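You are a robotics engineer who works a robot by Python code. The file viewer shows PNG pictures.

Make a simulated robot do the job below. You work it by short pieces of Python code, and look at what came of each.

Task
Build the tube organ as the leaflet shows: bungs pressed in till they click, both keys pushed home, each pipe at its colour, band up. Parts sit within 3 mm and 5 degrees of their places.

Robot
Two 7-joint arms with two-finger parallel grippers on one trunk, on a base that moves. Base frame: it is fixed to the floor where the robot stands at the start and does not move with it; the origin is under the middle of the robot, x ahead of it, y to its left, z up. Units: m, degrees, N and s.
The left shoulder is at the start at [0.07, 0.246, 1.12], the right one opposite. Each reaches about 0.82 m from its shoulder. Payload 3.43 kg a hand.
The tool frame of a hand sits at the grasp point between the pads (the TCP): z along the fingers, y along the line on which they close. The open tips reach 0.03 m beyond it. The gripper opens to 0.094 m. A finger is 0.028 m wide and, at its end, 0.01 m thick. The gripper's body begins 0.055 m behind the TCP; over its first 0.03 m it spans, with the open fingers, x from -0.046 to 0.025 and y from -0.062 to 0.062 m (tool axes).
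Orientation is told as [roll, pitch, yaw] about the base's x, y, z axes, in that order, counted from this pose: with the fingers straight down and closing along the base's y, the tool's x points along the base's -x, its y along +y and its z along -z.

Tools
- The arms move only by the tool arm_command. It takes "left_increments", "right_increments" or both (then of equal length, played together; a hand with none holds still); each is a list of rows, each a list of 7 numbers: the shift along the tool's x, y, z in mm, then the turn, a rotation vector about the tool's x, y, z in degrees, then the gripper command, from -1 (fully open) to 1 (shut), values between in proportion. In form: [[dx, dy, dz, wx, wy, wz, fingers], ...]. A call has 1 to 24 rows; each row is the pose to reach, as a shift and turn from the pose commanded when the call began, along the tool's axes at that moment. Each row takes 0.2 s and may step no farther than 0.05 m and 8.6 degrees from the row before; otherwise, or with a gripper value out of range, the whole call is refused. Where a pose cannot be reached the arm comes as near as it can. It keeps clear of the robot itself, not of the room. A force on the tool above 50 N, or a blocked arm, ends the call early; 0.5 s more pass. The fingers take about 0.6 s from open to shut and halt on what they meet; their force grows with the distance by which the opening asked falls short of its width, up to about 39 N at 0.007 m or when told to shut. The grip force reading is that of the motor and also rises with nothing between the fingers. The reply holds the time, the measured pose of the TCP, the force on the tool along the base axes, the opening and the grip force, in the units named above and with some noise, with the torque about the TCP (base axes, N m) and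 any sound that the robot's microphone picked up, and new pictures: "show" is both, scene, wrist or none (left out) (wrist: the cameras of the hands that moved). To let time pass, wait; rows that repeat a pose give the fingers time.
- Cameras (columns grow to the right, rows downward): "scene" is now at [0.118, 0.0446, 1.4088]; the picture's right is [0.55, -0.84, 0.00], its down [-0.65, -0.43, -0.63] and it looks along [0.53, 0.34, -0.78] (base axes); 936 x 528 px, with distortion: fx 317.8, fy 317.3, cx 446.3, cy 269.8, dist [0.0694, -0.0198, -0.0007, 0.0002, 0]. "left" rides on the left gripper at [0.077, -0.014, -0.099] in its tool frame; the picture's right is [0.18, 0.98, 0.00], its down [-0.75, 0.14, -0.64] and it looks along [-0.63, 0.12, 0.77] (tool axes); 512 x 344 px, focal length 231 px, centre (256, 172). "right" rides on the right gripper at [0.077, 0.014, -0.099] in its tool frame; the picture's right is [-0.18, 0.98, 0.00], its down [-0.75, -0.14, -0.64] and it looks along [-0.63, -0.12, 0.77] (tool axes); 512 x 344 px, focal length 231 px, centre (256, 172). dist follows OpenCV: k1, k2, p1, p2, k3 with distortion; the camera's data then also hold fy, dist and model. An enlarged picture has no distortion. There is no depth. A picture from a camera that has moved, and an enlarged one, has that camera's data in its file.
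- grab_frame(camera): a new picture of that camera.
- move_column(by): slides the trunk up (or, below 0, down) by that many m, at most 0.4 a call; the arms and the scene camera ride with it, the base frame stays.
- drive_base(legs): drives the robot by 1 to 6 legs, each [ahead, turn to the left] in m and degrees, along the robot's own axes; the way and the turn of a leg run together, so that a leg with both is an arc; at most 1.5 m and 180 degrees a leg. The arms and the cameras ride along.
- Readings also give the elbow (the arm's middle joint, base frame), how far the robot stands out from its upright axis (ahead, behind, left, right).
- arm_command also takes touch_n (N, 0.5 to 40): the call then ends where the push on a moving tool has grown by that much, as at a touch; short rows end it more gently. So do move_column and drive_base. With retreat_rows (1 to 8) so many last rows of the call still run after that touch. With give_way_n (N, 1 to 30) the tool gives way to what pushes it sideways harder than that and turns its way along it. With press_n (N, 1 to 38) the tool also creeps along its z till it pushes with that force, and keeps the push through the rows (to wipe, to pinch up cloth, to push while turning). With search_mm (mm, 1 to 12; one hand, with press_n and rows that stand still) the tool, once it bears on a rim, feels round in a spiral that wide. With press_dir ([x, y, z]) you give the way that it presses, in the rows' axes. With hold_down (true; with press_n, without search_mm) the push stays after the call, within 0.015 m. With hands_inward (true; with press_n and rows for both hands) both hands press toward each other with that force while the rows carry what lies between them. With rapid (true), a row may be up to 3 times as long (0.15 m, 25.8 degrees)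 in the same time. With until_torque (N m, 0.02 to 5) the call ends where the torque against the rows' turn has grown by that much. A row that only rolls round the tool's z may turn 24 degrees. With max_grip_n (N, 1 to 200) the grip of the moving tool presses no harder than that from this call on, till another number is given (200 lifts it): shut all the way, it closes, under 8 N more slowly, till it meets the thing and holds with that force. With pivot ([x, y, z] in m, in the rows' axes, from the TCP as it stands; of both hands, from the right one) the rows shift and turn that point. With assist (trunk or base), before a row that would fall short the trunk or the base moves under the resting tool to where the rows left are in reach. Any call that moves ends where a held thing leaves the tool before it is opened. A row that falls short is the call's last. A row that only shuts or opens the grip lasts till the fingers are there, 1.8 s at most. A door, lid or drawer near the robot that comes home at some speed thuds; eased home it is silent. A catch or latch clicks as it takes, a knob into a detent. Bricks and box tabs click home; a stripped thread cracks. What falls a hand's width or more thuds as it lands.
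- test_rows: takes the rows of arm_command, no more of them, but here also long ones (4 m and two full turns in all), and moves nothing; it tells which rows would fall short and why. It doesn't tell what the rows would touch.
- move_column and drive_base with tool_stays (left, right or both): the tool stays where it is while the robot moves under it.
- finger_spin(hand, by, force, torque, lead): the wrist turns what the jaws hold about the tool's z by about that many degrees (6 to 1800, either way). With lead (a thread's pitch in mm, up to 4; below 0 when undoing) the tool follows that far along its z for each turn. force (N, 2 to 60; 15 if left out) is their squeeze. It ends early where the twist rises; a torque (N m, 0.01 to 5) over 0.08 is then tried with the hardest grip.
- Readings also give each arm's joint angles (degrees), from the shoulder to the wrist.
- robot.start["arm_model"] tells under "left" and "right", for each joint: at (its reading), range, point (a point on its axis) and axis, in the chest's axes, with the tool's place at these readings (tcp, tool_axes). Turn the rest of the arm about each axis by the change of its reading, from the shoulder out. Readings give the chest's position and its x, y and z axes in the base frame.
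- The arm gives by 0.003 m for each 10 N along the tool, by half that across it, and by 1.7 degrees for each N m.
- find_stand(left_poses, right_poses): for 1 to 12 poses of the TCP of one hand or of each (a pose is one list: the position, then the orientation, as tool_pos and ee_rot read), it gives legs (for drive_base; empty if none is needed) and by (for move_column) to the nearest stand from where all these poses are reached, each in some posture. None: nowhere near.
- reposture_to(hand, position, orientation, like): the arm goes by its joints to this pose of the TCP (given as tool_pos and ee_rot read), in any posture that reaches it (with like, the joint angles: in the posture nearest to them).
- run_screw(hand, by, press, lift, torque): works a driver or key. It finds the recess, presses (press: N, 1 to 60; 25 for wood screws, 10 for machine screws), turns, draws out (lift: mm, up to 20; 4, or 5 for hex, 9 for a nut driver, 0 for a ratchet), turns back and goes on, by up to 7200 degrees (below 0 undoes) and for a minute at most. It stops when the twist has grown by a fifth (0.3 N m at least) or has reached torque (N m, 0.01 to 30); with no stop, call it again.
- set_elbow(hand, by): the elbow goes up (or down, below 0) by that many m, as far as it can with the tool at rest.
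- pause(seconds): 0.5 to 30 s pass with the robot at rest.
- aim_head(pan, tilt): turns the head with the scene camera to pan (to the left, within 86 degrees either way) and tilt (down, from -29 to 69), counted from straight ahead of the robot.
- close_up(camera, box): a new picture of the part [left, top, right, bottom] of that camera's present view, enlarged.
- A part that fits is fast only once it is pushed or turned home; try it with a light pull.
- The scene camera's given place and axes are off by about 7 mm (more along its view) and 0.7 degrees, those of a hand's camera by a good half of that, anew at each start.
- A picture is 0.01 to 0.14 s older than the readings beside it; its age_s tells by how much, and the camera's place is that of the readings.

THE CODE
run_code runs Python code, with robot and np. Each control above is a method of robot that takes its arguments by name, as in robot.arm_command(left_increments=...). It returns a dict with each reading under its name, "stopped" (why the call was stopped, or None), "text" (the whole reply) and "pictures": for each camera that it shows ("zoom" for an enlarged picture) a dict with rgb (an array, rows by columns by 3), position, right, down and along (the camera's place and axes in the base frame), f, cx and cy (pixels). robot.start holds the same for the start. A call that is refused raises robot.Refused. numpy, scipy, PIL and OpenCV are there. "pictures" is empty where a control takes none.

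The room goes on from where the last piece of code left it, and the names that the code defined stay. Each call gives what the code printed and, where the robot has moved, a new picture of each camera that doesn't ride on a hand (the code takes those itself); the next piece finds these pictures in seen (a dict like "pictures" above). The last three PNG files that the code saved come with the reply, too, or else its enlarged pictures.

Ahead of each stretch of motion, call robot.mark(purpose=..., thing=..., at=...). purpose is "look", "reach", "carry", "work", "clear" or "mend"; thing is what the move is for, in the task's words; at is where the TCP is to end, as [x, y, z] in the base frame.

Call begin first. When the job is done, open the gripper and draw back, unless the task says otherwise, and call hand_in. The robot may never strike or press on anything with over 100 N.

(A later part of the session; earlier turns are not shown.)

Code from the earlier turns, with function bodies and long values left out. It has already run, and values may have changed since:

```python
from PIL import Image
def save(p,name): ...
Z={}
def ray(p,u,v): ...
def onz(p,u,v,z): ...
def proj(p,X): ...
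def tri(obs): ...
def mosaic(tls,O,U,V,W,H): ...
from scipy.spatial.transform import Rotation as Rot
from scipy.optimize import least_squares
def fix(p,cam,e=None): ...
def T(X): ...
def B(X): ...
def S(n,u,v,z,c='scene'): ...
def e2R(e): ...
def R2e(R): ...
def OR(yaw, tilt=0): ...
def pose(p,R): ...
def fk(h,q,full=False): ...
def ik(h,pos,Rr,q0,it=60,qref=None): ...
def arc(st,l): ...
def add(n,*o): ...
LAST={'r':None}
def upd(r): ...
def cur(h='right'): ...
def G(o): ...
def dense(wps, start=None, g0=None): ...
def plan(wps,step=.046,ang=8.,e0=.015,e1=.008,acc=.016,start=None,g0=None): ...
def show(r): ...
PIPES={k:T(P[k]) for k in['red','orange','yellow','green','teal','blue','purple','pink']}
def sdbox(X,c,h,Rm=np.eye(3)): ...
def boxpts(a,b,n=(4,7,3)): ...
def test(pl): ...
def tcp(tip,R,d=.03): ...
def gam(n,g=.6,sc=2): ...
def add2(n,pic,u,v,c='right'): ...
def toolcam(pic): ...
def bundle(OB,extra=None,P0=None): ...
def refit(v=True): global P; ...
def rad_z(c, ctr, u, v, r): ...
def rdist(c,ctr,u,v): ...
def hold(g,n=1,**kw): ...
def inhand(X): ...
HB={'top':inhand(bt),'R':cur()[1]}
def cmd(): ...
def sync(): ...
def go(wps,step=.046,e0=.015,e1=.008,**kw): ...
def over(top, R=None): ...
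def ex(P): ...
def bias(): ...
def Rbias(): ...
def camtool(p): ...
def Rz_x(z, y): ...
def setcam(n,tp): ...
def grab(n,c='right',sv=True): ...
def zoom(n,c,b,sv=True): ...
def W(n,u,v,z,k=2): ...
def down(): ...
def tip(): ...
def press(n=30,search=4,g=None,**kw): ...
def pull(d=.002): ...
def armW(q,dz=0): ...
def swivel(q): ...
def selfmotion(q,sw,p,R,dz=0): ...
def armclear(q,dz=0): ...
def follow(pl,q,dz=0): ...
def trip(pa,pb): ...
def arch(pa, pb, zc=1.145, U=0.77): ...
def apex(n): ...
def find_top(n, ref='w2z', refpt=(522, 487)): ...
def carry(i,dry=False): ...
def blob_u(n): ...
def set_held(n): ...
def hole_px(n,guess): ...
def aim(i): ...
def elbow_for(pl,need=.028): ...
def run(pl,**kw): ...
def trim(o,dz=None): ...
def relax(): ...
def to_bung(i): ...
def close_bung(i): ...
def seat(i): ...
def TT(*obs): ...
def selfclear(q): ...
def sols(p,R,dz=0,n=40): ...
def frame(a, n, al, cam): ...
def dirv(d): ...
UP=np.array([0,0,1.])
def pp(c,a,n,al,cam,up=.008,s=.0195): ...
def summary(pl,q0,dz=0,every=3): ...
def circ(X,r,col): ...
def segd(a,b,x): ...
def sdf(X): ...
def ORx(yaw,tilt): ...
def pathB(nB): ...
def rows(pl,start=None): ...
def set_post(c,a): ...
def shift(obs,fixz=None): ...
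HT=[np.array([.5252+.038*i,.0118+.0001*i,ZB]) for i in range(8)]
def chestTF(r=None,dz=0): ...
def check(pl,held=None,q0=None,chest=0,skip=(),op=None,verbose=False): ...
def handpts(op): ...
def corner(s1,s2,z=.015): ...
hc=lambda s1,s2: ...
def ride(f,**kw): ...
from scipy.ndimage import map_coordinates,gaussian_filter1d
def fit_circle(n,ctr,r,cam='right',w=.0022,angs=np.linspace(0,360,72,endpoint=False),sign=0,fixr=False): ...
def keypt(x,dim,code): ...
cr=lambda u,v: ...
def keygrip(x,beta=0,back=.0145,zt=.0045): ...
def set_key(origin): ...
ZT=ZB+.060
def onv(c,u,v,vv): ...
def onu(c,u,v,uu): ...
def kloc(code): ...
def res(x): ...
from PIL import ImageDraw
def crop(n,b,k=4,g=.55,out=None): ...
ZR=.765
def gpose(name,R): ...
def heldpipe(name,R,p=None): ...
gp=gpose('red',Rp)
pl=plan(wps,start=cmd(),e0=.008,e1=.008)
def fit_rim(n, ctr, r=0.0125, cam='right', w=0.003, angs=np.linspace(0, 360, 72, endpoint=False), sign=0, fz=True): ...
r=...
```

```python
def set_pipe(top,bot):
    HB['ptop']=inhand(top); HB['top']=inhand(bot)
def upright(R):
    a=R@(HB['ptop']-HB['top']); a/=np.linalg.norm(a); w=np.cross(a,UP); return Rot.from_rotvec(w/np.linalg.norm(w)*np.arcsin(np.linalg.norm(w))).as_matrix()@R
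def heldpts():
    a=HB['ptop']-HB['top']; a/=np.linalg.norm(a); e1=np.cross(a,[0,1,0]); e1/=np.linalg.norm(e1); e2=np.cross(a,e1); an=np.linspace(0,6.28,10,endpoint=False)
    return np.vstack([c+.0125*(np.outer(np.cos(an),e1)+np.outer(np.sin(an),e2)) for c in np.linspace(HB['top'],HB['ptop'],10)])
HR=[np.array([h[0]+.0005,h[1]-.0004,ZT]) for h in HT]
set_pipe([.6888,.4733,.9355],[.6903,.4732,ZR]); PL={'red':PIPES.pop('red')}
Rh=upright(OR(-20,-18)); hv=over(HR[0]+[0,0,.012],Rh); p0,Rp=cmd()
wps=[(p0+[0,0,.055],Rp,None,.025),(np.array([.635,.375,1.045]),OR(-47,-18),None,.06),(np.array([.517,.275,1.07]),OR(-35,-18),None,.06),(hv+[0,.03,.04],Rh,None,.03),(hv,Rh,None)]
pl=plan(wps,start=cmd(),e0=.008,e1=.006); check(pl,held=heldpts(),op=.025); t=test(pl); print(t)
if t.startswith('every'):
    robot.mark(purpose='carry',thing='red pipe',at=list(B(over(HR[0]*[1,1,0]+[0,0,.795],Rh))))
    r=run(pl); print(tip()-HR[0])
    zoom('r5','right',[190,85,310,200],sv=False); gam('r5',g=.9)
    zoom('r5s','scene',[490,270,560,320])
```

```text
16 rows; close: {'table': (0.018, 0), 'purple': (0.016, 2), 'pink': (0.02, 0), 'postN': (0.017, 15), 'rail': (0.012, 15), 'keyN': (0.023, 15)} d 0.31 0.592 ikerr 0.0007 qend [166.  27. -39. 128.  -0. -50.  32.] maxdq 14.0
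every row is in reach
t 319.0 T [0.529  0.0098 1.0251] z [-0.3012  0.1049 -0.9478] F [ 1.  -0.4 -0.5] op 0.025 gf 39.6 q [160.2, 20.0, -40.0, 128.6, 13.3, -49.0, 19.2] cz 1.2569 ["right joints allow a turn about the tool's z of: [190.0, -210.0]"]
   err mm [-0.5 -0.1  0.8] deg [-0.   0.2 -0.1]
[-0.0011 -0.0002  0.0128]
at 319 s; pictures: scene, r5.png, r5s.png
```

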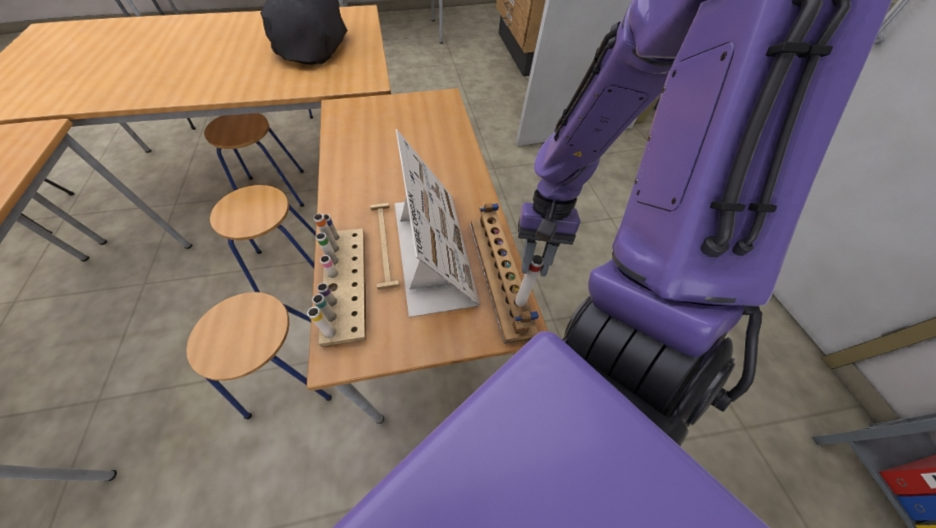

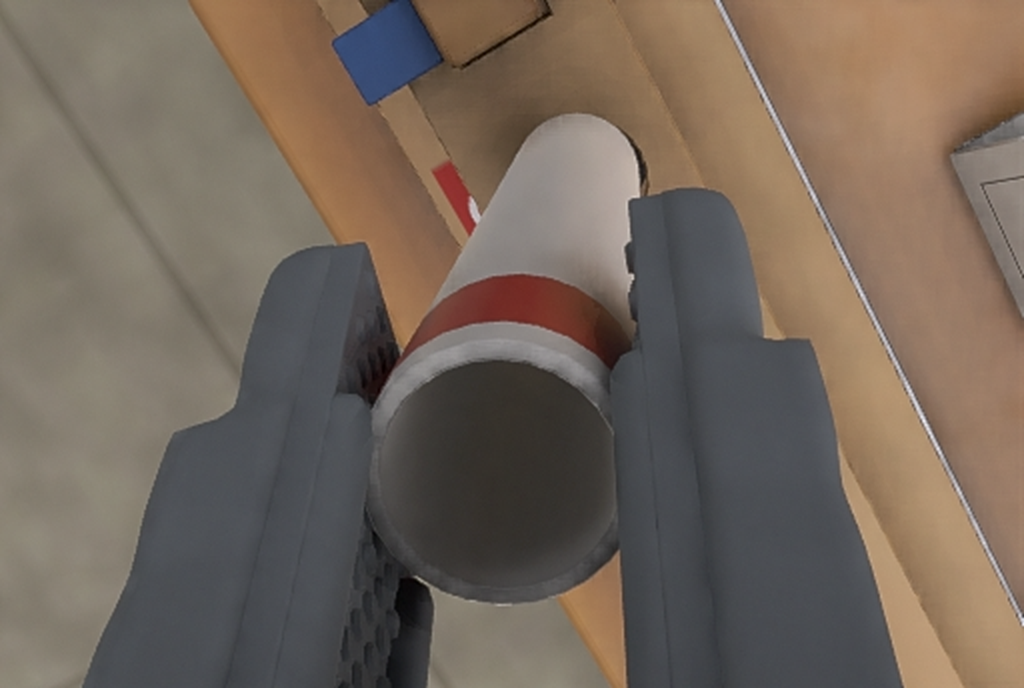

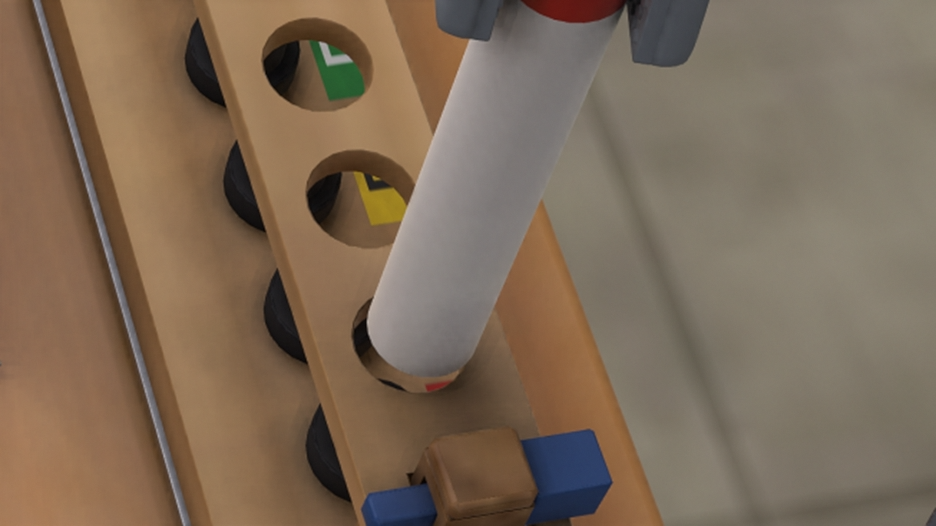

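```python
zoom('r6s','scene',[505,288,540,314],sv=False); zoom('r6','right',[225,80,295,130],sv=False)
def mark_circ(n,cam,items,g=.8,sc=1):
    im=Image.fromarray((255*(Z[n]['rgb']/255.)**g).astype(np.uint8)); im=im.resize((im.width*sc,im.height*sc),Image.LANCZOS); d=ImageDraw.Draw(im); c=fix(Z[n],cam)
    for ctr,r_,col in items:
        a=np.linspace(0,2*np.pi,48,endpoint=False)
        for u,v in proj(c,B(np.array(ctr)+np.c_[r_*np.cos(a),r_*np.sin(a),0*a]))*sc: d.ellipse([u-1,v-1,u+1,v+1],fill=col)
    im.save(n+'.png')
h2=fit_circle('r5s',HR[2],.0134,cam='scene',angs=np.linspace(0,250,50),fixr=True); h3=fit_circle('r5s',HR[3],.0134,cam='scene',fixr=True)
h0=fit_circle('r6s',HR[0],.0134,cam='scene',angs=np.linspace(70,215,40),fixr=True,w=.0015)
bs=fit_circle('r6s',tip(),.0125,cam='scene',angs=np.linspace(65,220,40),fixr=True,w=.003,sign=-1)
bh=fit_circle('r6',tip(),.0125,angs=np.linspace(100,230,40),fixr=True,w=.003,sign=-1)
print(h0,h2,h3,bs,bh,tip(),sep='\n')
mark_circ('r6s','scene',[(h0[0],.0134,'lime'),(bs[0],.0125,'red')]); mark_circ('r6','right',[(HR[0],.0134,'lime'),(bh[0],.0125,'red')],sc=2)
```

```text
Traceback (most recent call last):
  File "code135", line 8, in <module>
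    h2=fit_circle('r5s',HR[2],.0134,cam='scene',angs=np.linspace(0,250,50),fixr=True); h3=fit_circle('r5s',HR[3],.0134,cam='scene',fixr=True)
                                                                                          ~~~~~~~~~~^^^^^^^^^^^^^^^^^^^^^^^^^^^^^^^^^^^^^^^^^
  File "code86", line 11, in fit_circle
    pts=np.array(pts); f=least_squares(lambda x:np.linalg.norm(pts-x[:2],axis=1)-(r if fixr else x[2]),[*ctr[:2],r],loss='cauchy',f_scale=.0002,x_scale=.001)
                         ~~~~~~~~~~~~~^^^^^^^^^^^^^^^^^^^^^^^^^^^^^^^^^^^^^^^^^^^^^^^^^^^^^^^^^^^^^^^^^^^^^^^^^^^^^^^^^^^^^^^^^^^^^^^^^^^^^^^^^^^^^^^^^^^^^^^
  File "code86", line 11, in <lambda>
    pts=np.array(pts); f=least_squares(lambda x:np.linalg.norm(pts-x[:2],axis=1)-(r if fixr else x[2]),[*ctr[:2],r],loss='cauchy',f_scale=.0002,x_scale=.001)
                                                               ~~~^~~~~~
ValueError: operands could not be broadcast together with shapes (0,) (2,)
at 319 s; pictures: 444_zoom.png, 445_zoom.png
```

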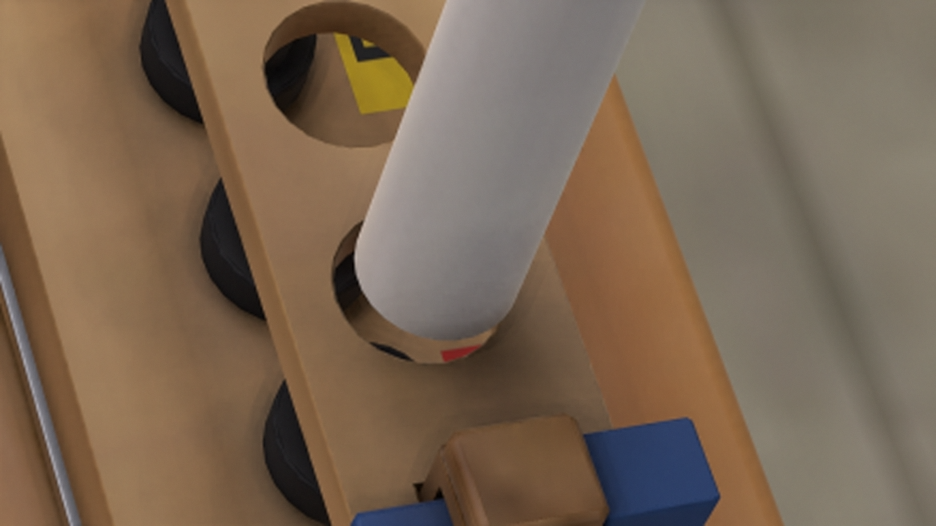

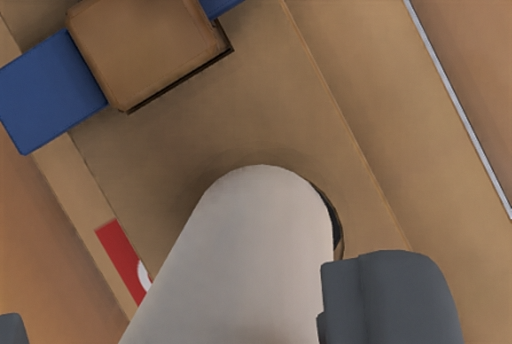

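```python
h2=fit_circle('r5s',HR[2],.0134,cam='scene',fixr=True)
h0=fit_circle('r6s',HR[0],.0134,cam='scene',angs=np.linspace(70,215,40),fixr=True,w=.0015)
bs=fit_circle('r6s',tip(),.0125,cam='scene',angs=np.linspace(65,220,40),fixr=True,w=.003,sign=-1)
bh=fit_circle('r6',tip(),.0125,angs=np.linspace(100,230,40),fixr=True,w=.003,sign=-1)
print(h0,h2,bs,bh,tip(),sep='\n')
print('sq',W('r6',128,112,ZT,1),W('r6',234,50,ZT,1),'edges',W('r6',100,185,ZT,1),W('r6',345,117,ZT,1))
mark_circ('r6s','scene',[(h0[0],.0134,'lime'),(bs[0],.0125,'red')]); mark_circ('r6','right',[(HR[0],.0134,'lime'),(bh[0],.0125,'red')],sc=2)
```

```text
(array([0.5253, 0.0111, 0.8468]), 0.0134, 7.905860081177697e-05)
(array([0.6017, 0.0111, 0.8468]), 0.0134, 5.862997706014995e-05)
(array([0.5219, 0.0119, 0.8596]), 0.0125, 5.721990946204545e-05)
(array([0.5243, 0.0108, 0.8596]), 0.0125, 2.0918908110374203e-05)
[0.5246 0.0112 0.8596]
sq [ 0.4948 -0.0003  0.8468] [0.4951 0.0211 0.8468] edges [ 0.5031 -0.0112  0.8468] [0.5144 0.0327 0.8468]
at 319 s; pictures: r6s.png, r6.png
```

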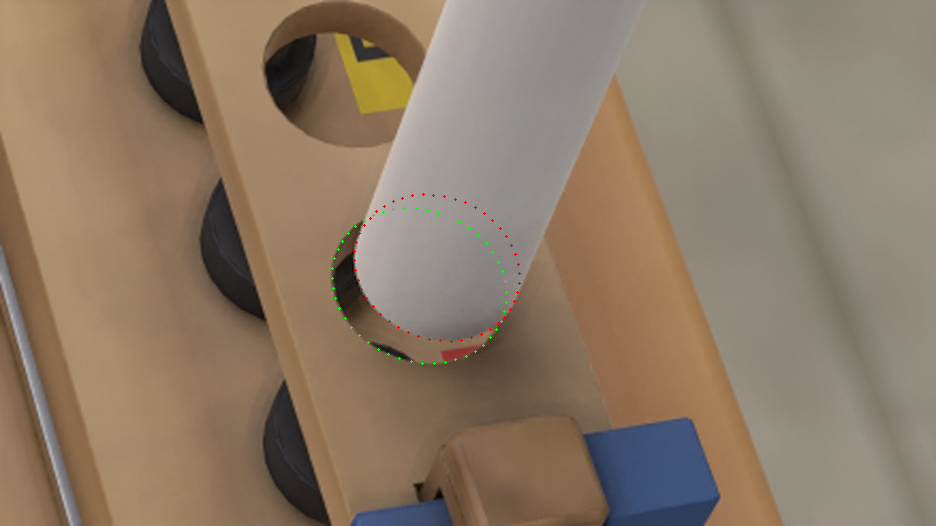

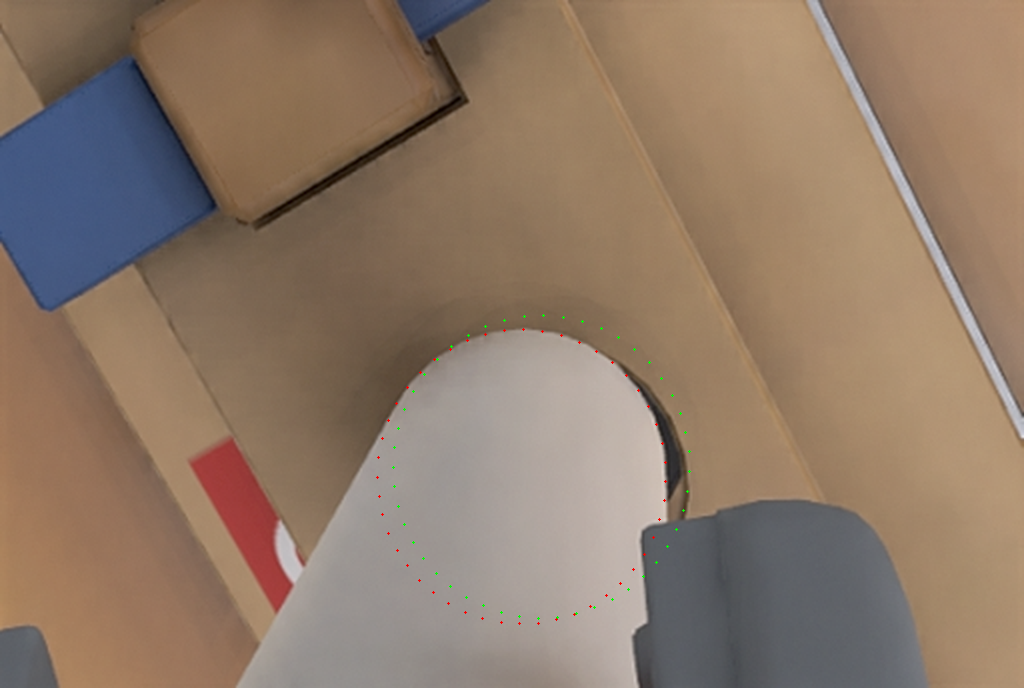

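```python
p,R=cur(); HB['top']=inhand(np.array([.5246,.0108,ZT+.0108])); ZR=.763
t0,Rc=cmd(); d=np.array([.0025,-.0001,-.0085])
r=run([(t0+d*[.8,.8,.55],Rc,1.),(t0+d,Rc,1.)]); print(tip()-HR[0])
def meas_scene(i,n='ms',h=None,sv=True):
    c0=seen_cam(); uv=proj(c0,B(HR[i]+[0,0,.004])); zoom(n,'scene',[int(uv[0]-21),int(uv[1]-12),int(uv[0]+21),int(uv[1]+12)],sv=False)
    cam=T(fix(Z[n],'scene')['position']); a0=np.degrees(np.arctan2(*(cam-HR[i])[[1,0]])); t=tip()
    if h is not None: t[2]=ZT+h
    hh=fit_circle(n,HR[i],.0134,cam='scene',angs=a0+np.linspace(-75,75,40),fixr=True,w=.0015,sign=0)
    bs=fit_circle(n,t,.0125,cam='scene',angs=a0+np.linspace(-80,80,40),fixr=True,w=.003,sign=-1)
    if sv: mark_circ(n,'scene',[(hh[0],.0134,'lime'),(bs[0],.0125,'red')])
    print('  scene: hole',hh[0],round(hh[2]*1e3,2),'pipe',bs[0],round(bs[2]*1e3,2),'off mm',((bs[0]-hh[0])*1000).round(1),'slope',((HR[i]-cam)[:2]/(cam[2]-ZT)).round(2))
    return hh[0],bs[0]
def seen_cam(): return fix(robot.grab_frame(camera='scene')['pictures']['scene'],'scene')
meas_scene(0)
zoom('r7','right',[225,80,295,130],sv=False); gam('r7',g=.8)
```

```text
t 319.7 T [0.5338 0.0105 1.0154] z [-0.3017  0.1038 -0.9477] F [-0.1 -0.4  0.1] op 0.025 gf 39.4 q [158.3, 21.2, -39.2, 127.4, 13.1, -47.9, 19.1] cz 1.2569 ["right joints allow a turn about the tool's z of: [190.0, -210.0]"]
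   err mm [ 1.8  0.7 -0.4] deg [-0.1  0.2 -0.1]
[ 0.0036 -0.0001  0.0011]
  scene: hole [0.5255 0.0113 0.8468] 0.07 pipe [0.5273 0.0109 0.8479] 0.34 off mm [ 1.9 -0.3  1.1] slope [ 0.46 -0.34]
at 320 s; pictures: scene, ms.png, r7.png
```

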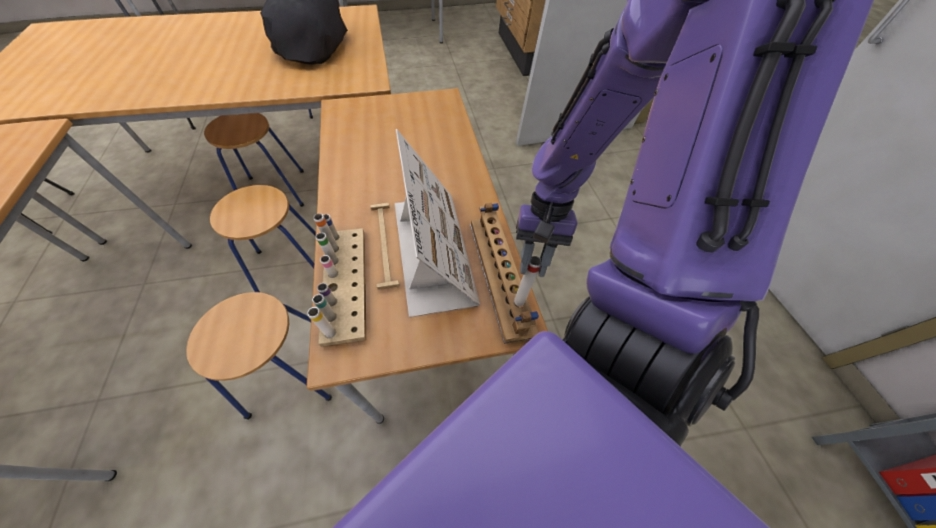

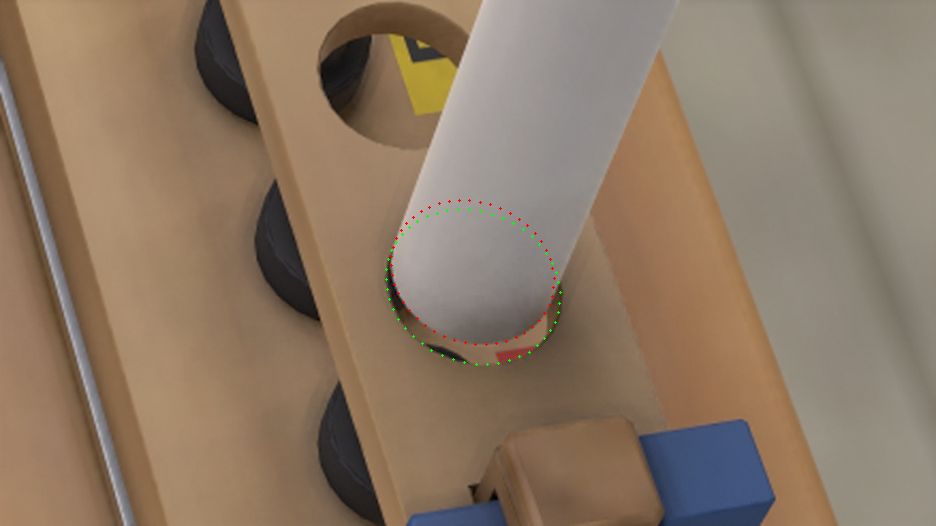

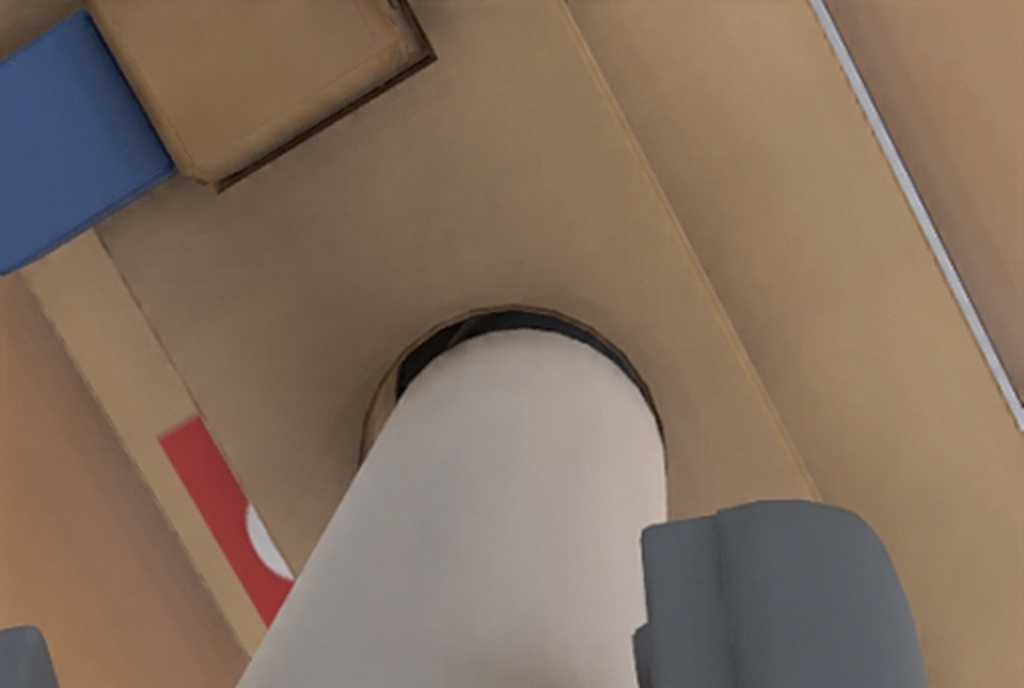

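```python
goal=tip()[:2]-[.0019,-.0003]
t0,Rc=cmd(); r=run([(t0+[-.0009,.0002,0],Rc,1.)]); e=tip()[:2]-goal; print('off',e*1000,tip()[2]-ZT)
if np.linalg.norm(e)<.001:
    t0,Rc=cmd(); dz=tip()[2]-.8105
    r=run([(t0-[0,0,z],Rc,1.) for z in [.002,.005]+list(np.linspace(.010,dz,7))],touch_n=3); print(tip(),(tip()[:2]-goal)*1000)
meas_scene(0,h=0) if abs(tip()[2]-ZT)<.003 else zoom('ms','scene',[495,285,545,325])
zoom('r7','right',[225,80,295,130],sv=False); gam('r7',g=.8)
```

```text
t 320.2 T [0.5312 0.0094 1.015 ] z [-0.3018  0.1033 -0.9477] F [ 0.1  0.1 -0.3] op 0.025 gf 39.0 q [158.5, 21.2, -39.4, 127.8, 12.9, -47.6, 18.8] cz 1.2569 ["right joints allow a turn about the tool's z of: [190.0, -210.0]"]
   err mm [ 0.2 -0.6 -0.8] deg [-0.1  0.2 -0. ]
off [-0.6334 -1.3703] 0.0007010846290576023
  scene: hole [0.5255 0.0111 0.8468] 0.06 pipe [0.5249 0.0103 0.8468] 0.25 off mm [-0.6 -0.8  0. ] slope [ 0.46 -0.34]
at 320 s; pictures: scene, ms.png, r7.png
```

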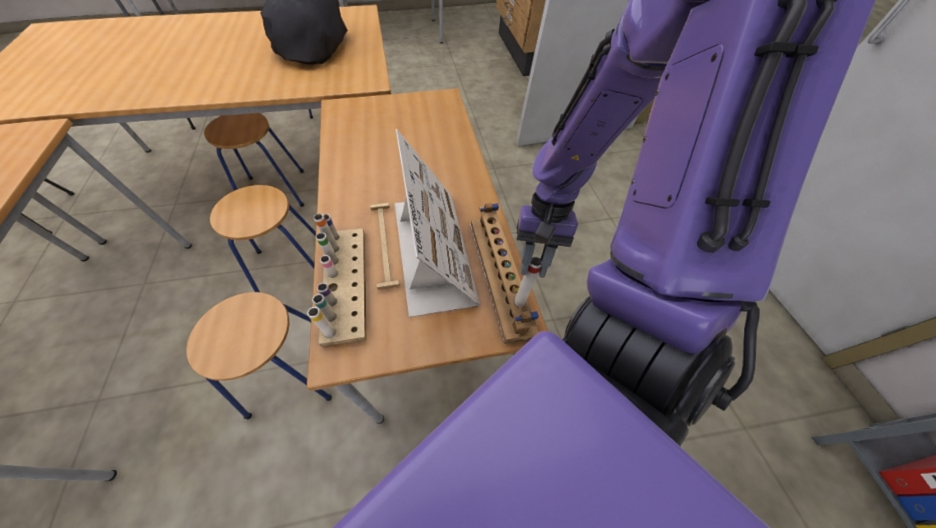

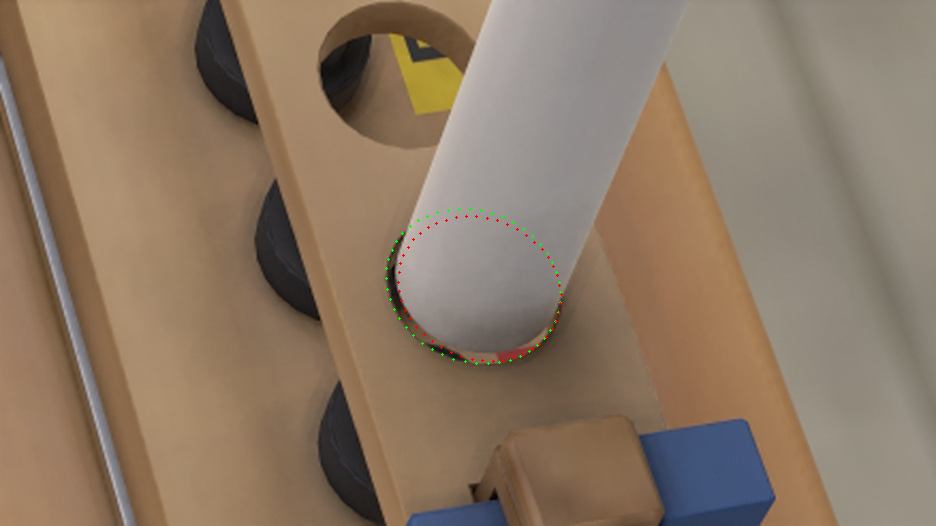

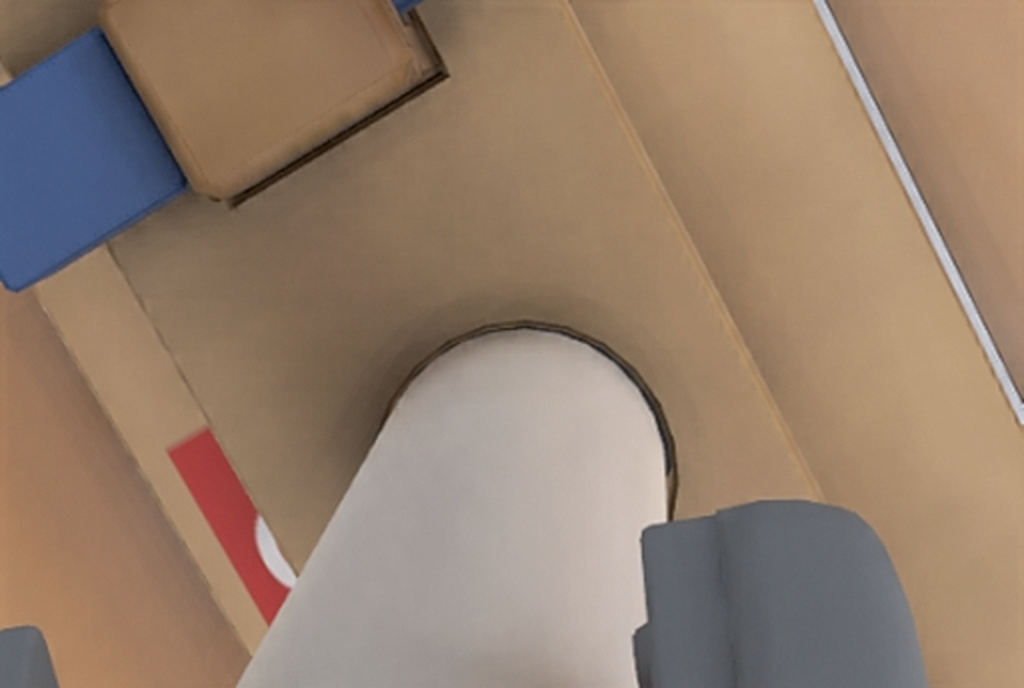

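```python
t0,Rc=cmd(); dz=tip()[2]-.7935
zs=[.002,.005]+list(np.arange(.010,dz,.005))+[dz]
pl=[(t0+[-.0003 if k==0 else -.0008,.0003,-z],Rc,1.) for k,z in enumerate(zs)]
r=run(pl,touch_n=4); print(tip(),(tip()[:2]-goal)*1000,r['right_wrist_torque'])
zoom('ms','scene',[490,290,545,325])
zoom('r7','right',[200,80,320,200],sv=False); gam('r7',g=.6)
```

```text
t 321.3 T [0.5304 0.0094 1.013 ] z [-0.3037  0.1077 -0.9466] F [-1.1 -0.1  1.2] op 0.025 gf 39.1 q [158.1, 21.5, -39.3, 127.7, 12.9, -47.2, 18.6] cz 1.2568 ["right joints allow a turn about the tool's z of: [190.0, -210.0]", "stopped in row 3 (right hand): the force on the tool changed by as much as was asked; the commanded pose now lies on the row's line, as far along as the tool got"]
   err mm [ 0.2 -0.9 51.2] deg [ 0.1  0.4 -0.1]
[0.5256 0.0109 0.8455] [-1.8131 -0.697 ] [-0.02, 0.07, -0.03]
at 321 s; pictures: scene, ms.png, r7.png
```

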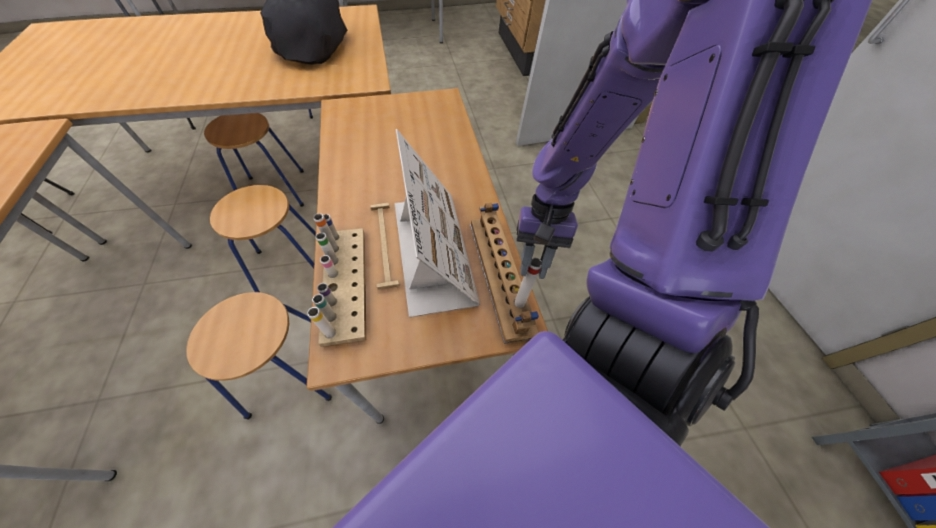

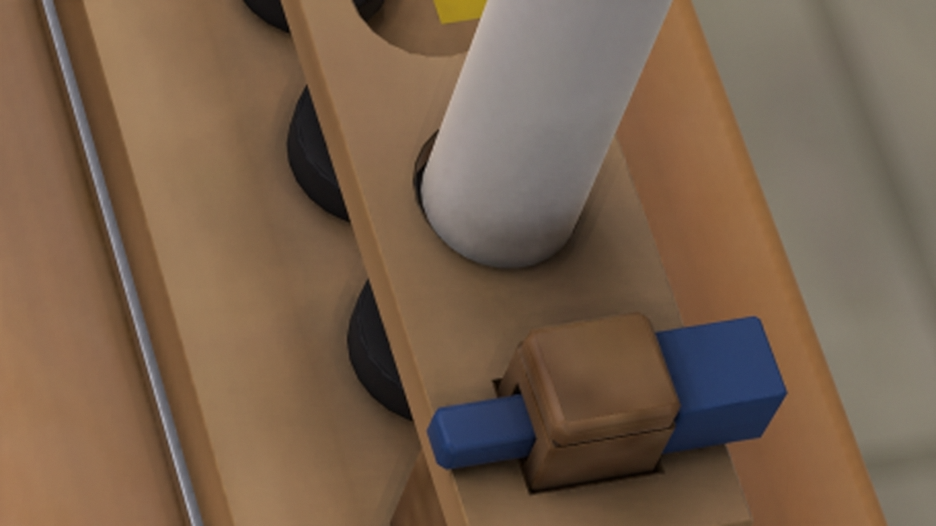

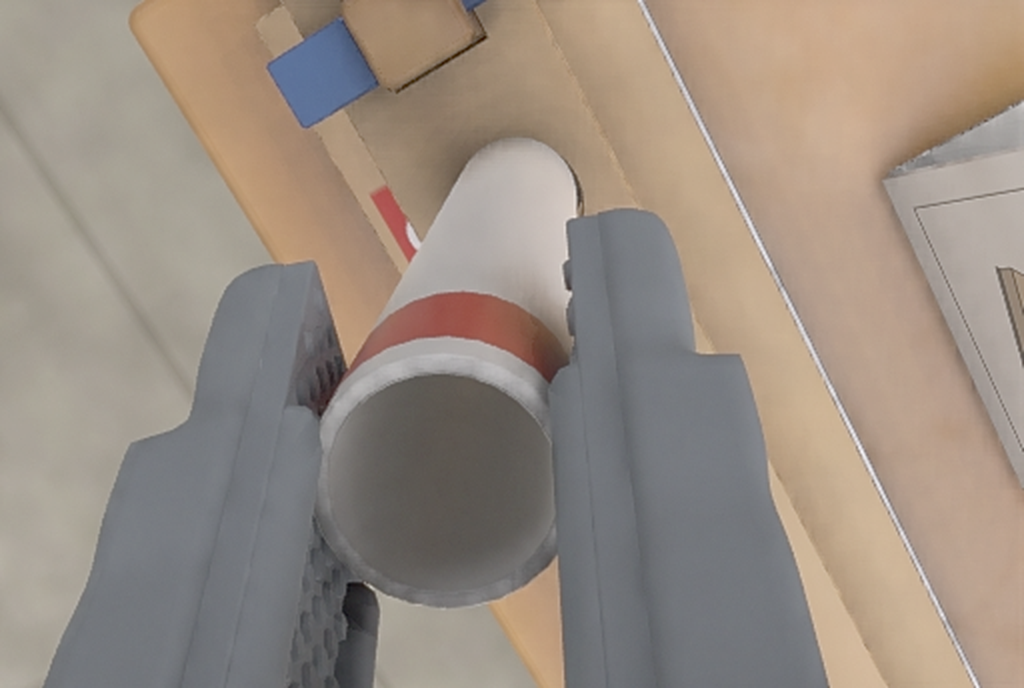

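```python
HB['top']=inhand(tip()+[0,0,.001]); ZR=.764
t0,Rc=cmd(); dz=tip()[2]-.7935
zs=[.0003,.0012,.003]+list(np.arange(.007,dz,.005))+[dz]
pl=[(t0+[.0008,.0004,-z],Rc,1.) for k,z in enumerate(zs)]
r=run(pl,touch_n=5); print(tip(),(tip()[:2]-goal)*1000,r['right_wrist_torque'])
zoom('ms','scene',[490,290,545,325])
zoom('r7','right',[200,80,320,200],sv=False); gam('r7',g=.6)
```

```text
t 322.6 T [0.5312 0.0099 1.0119] z [-0.3079  0.1061 -0.9455] F [-0.3  0.9 -0.7] op 0.025 gf 38.6 q [157.8, 21.6, -39.2, 127.3, 13.0, -47.6, 18.9] cz 1.2568 ["right joints allow a turn about the tool's z of: [190.0, -210.0]", "stopped in row 4 (right hand): the force on the tool changed by as much as was asked; the commanded pose now lies on the row's line, as far along as the tool got"]
   err mm [ 0.   0.2 51.9] deg [-0.1  0.3 -0. ]
[0.5257 0.0111 0.8455] [-1.733  -0.4462] [0.0, 0.02, -0.01]
at 323 s; pictures: scene, ms.png, r7.png
```

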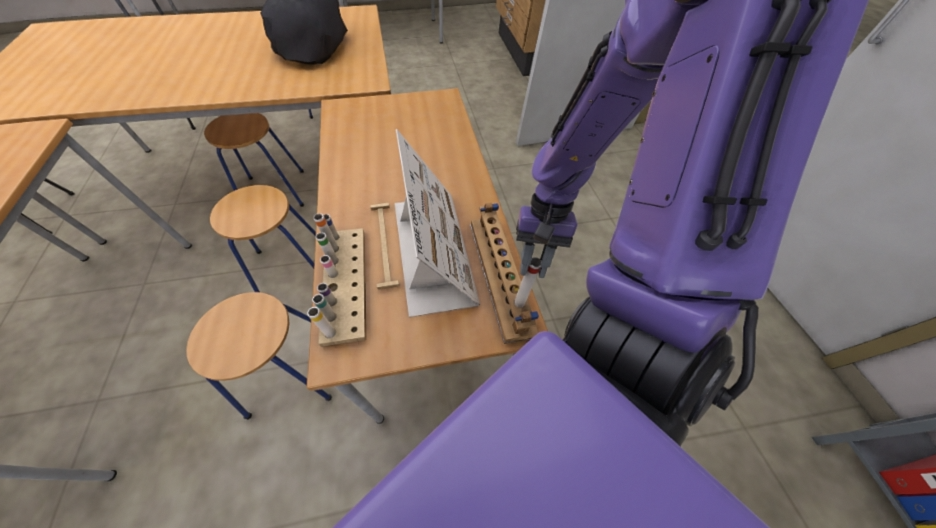

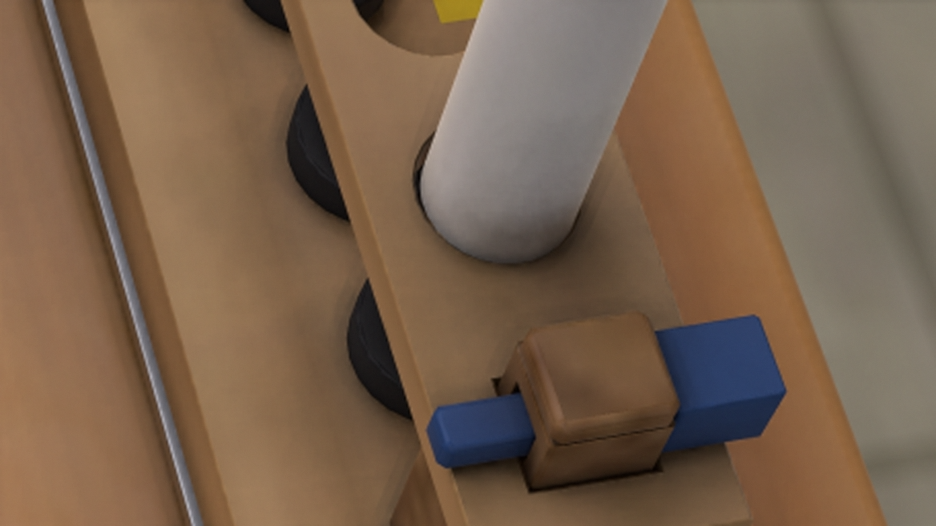

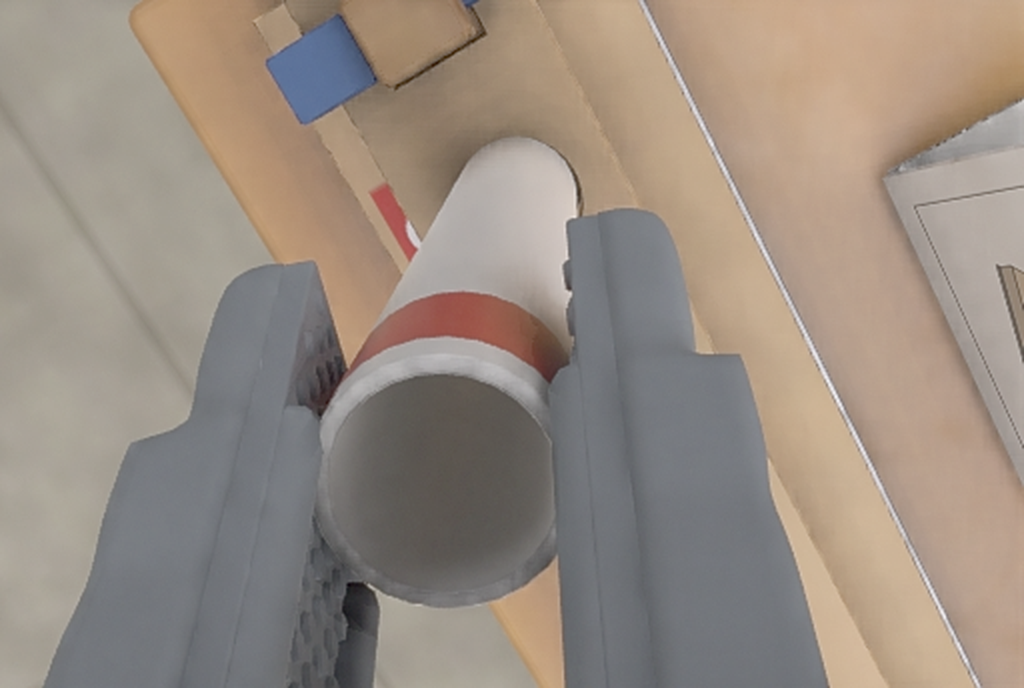

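```python
robot.mark(purpose='work',thing='red pipe',at=list(B(over(HR[0]*[1,1,0]+[0,0,.795],cur()[1]))))
r=press(10,3); print(tip(),(tip()[:2]-goal)*1000,r['right_wrist_torque'])
zoom('ms','scene',[490,290,545,325]); gam('ms',g=.6,sc=1)
zoom('r7','right',[200,80,320,200],sv=False); gam('r7',g=.6)
```

```text
t 341.3 T [0.5324 0.0099 0.9627] z [-0.2998  0.1046 -0.9483] F [-0.4  0.3  3.2] op 0.0248 gf 39.3 q [148.8, 27.3, -35.8, 124.2, 11.9, -39.2, 16.4] cz 1.2568 ["right joints allow a turn about the tool's z of: [190.0, -220.0]", 'the right tool went since the first touch: [0.0026, 0.0003, -0.0499]', 'stopped in row 2 (right hand): it sank and bears again, or is held from two sides; the commanded pose is now the measured one']
  stopped: stopped in row 2 (right hand): it sank and bears again, or is held from two sides; the commanded pose is now the measured one
[0.528  0.0099 0.7962] [ 0.5589 -1.6569] [0.02, 0.15, -0.01]
at 341 s; pictures: scene, ms.png, r7.png
```

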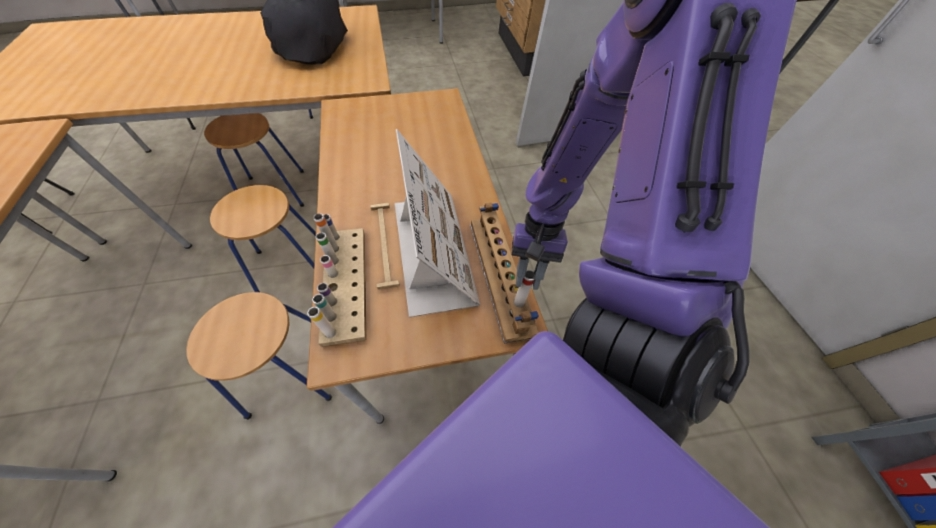

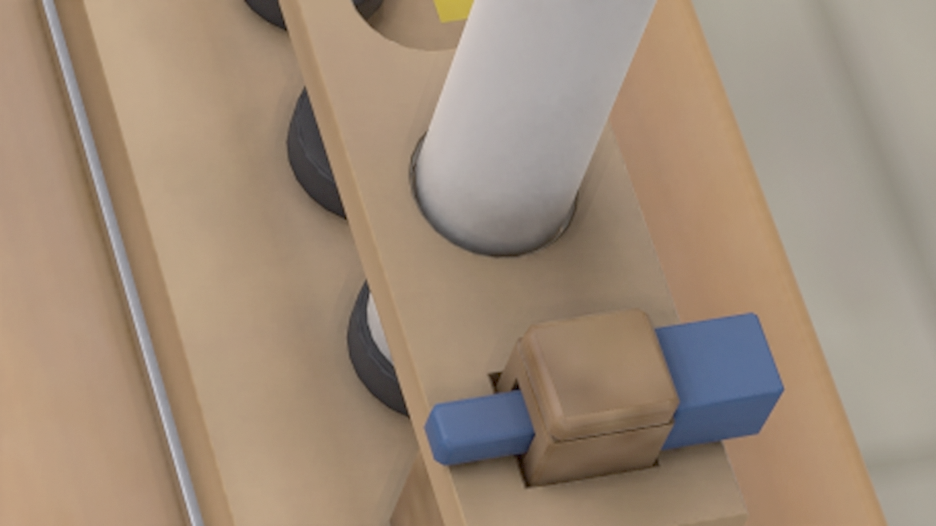

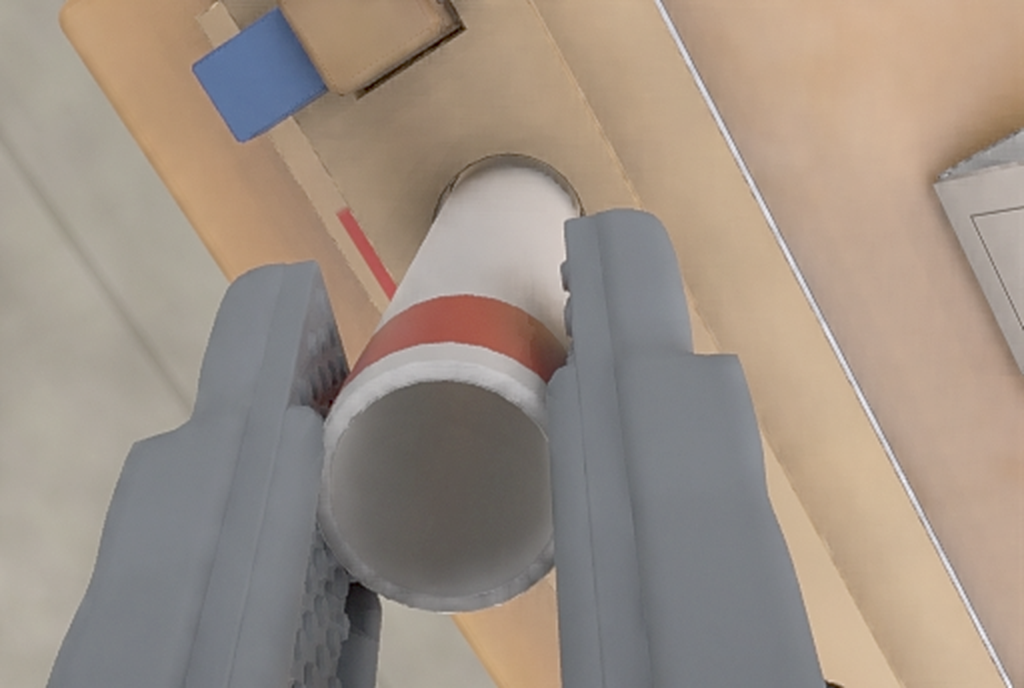

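```python
PIPES['red*']=np.array([HT[0][0],HT[0][1],.9675])
t0,Rc=cmd(); g=G(.046); up=t0+[.012,.012,.075]
robot.mark(purpose='clear',thing='red pipe',at=list(B(up)))
pl=[(t0,Rc,g)]*2+plan([(t0+[0,0,.05],Rc,g,.02),(up,OR(-14,-13),g)],start=(t0,Rc),g0=g,e0=.012,e1=.015)
r=run(pl)
zoom('ms','scene',[485,265,555,330]); gam('ms',g=.7,sc=1)
robot.mark(purpose='reach',thing='orange pipe',at=list(B(gpose('orange',OR(20,18)))))
r=ride(robot.drive_base,legs=[[.08,0]])
print(T(armW(np.array(r['right_joint angles']))[1]) if False else armW(np.array(r['right_joint angles']))[1])
```

```text
t 343.1 T [0.5453 0.0221 1.0373] z [-0.2176  0.0572 -0.9744] F [-0.5  0.2  0.5] op 0.0457 gf 0.1 q [162.0, 15.9, -37.3, 129.8, 11.9, -45.7, 16.3] cz 1.2569 ["right joints allow a turn about the tool's z of: [190.0, -200.0]"]
   err mm [ 0.9  0.2 -0.4] deg [ 0.2 -0.   0.1]
t 344.7 T [0.6198 0.066  1.0364] z [-0.2215  0.0486 -0.974 ] F [-0.4 -0.  -0.7] op 0.0457 gf 0.1 q [161.7, 15.6, -37.1, 129.9, 11.8, -45.5, 16.5] cz 1.2565 
  stopped None [0.1065, 0.305, 40.5]
[0.3471 0.1093 1.2562]
at 345 s; pictures: scene, ms.png
```

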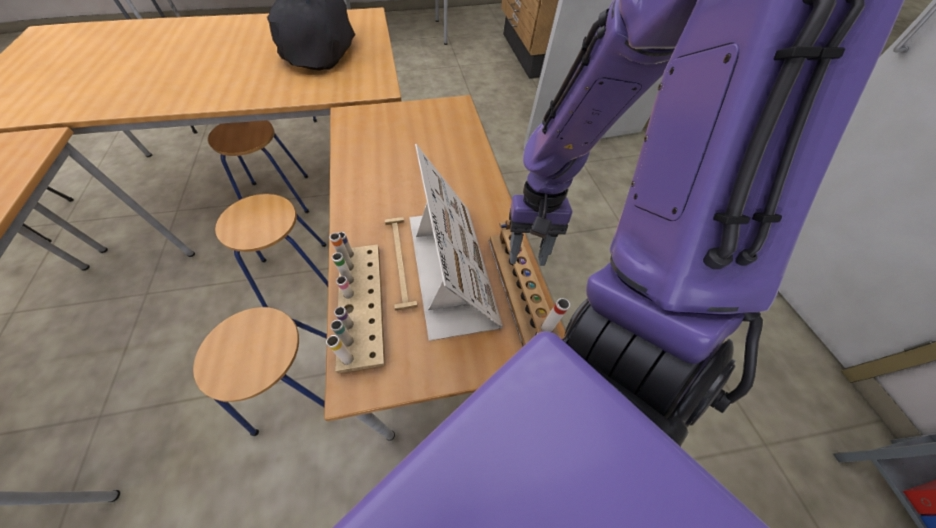

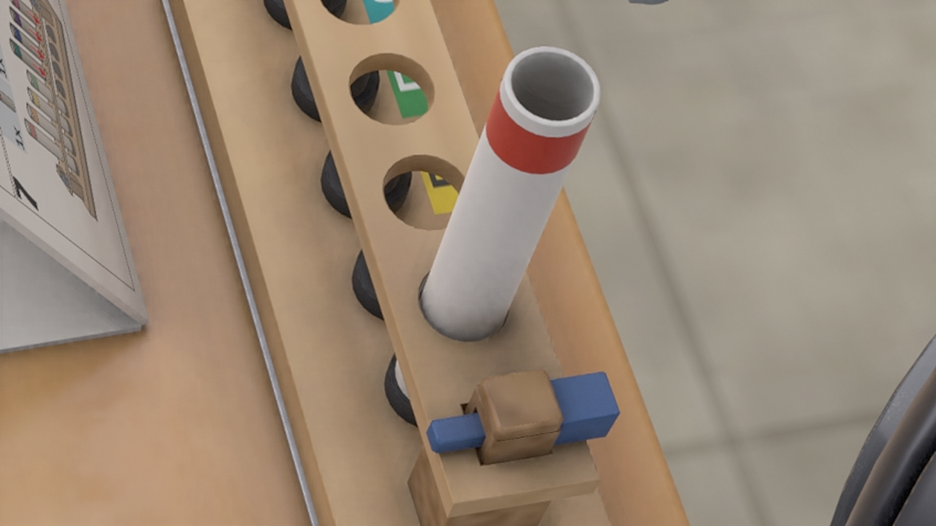

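```python
zoom('s1','scene',[505,270,585,335],sv=False); gam('s1',g=.7,sc=1)
for i in(2,3): print(i,HR[i],fit_circle('s1',HR[i],.0134,cam='scene',fixr=True,w=.003))
print('red top',fit_circle('s1',PIPES['red*'],.0105,cam='scene',sign=1,w=.004))
zoom('s2','scene',[315,225,395,295],sv=False); gam('s2',g=.8,sc=1)
for k in['orange','green','pink','blue']: print(k,PIPES[k],fit_circle('s2',PIPES[k],.0105,cam='scene',sign=1,w=.004,fixr=True))
for k in['pink','green']: 
    try: print(k,fit_circle('r4' if k=='pink' else 'r1',PIPES[k],.0105,sign=1,w=.004,fixr=True))
    except Exception as e: print(e)
p0,Rc=cmd(); Rp=OR(15,18); gp=gpose('orange',Rp)
wps=[(np.array([.68,.17,1.095]),OR(-5,-3),G(.042),.06),(np.array([.745,.30,1.095]),OR(8,12),None,.06),(gp+[0,0,.09],Rp,None,.05),(gp,Rp,None)]
pl=plan(wps,start=cmd(),e0=.015,e1=.007); check(pl); qe=summary(pl,LAST['r']['right_joint angles'],every=2); print(test(pl))
```

```text
2 [0.6017 0.0116 0.8468] (array([0.6022, 0.0112, 0.8468]), 0.0134, 8.81062872438226e-05)
3 [0.6397 0.0117 0.8468] (array([0.6402, 0.0112, 0.8468]), 0.0134, 7.714956025187732e-05)
red top (array([0.5268, 0.0109, 0.9675]), np.float64(0.010648770265240633), 3.3735628253614945e-05)
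orange [0.8207 0.4693 0.918 ] (array([0.8204, 0.4722, 0.918 ]), 0.0105, 0.00015343936891906718)
green [0.7766 0.47   0.894 ] (array([0.7763, 0.473 , 0.894 ]), 0.0105, 0.00015192580616934896)
pink [0.7335 0.4712 0.8533] (array([0.7326, 0.4741, 0.8533]), 0.0105, 0.0001584052219121149)
blue [0.862  0.4665 0.872 ] (array([0.8617, 0.4702, 0.872 ]), 0.0105, 6.818769143907433e-05)
pink (array([0.7343, 0.4721, 0.8533]), 0.0105, 0.00011375901351835891)
green (array([0.7764, 0.4707, 0.894 ]), 0.0105, 0.00019049710335538976)
14 rows; close: {'leaf': (0.032, 5), 'orange': (0.009, 13), 'green': (0.018, 13), 'blue': (0.018, 13)} d 0.322 0.562 ikerr 0.0001 qend [107. -16.  -7.  64.  13. -32.  34.] maxdq 10.0
0 [0.6293 0.0836 1.0467] [162.  13. -34. 130.  13. -46.  18.] sw 1 leaf 0.202 self 0.119 e 0.0
2 [0.6678 0.1498 1.0814] [163.   6. -23. 126.  15. -48.  24.] sw -1 leaf 0.198 self 0.103 e 0.0
4 [0.7096 0.2293 1.095 ] [160.   1. -12. 119.  16. -43.  25.] sw -3 leaf 0.195 self 0.086 e 0.0
6 [0.749  0.3106 1.0847] [152.  -5.  -5. 109.  14. -36.  26.] sw -7 leaf 0.188 self 0.063 e 0.0
8 [0.7821 0.3866 1.0469] [138. -10.  -2.  94.  15. -35.  29.] sw -9 leaf 0.18 self 0.04 e 0.0
10 [0.8121 0.4566 0.9982] [123. -15.  -4.  75.  15. -36.  32.] sw -11 leaf 0.185 self 0.028 e 0.0
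12 [0.8171 0.4683 0.9262] [110. -16.  -6.  65.  13. -33.  34.] sw -12 leaf 0.155 self 0.035 e 0.0
13 [0.8171 0.4683 0.9114] [107. -16.  -7.  64.  13. -32.  34.] sw -12 leaf 0.147 self 0.036 e 0.0
every row is in reach
at 345 s; pictures: scene, s1.png, s2.png
```

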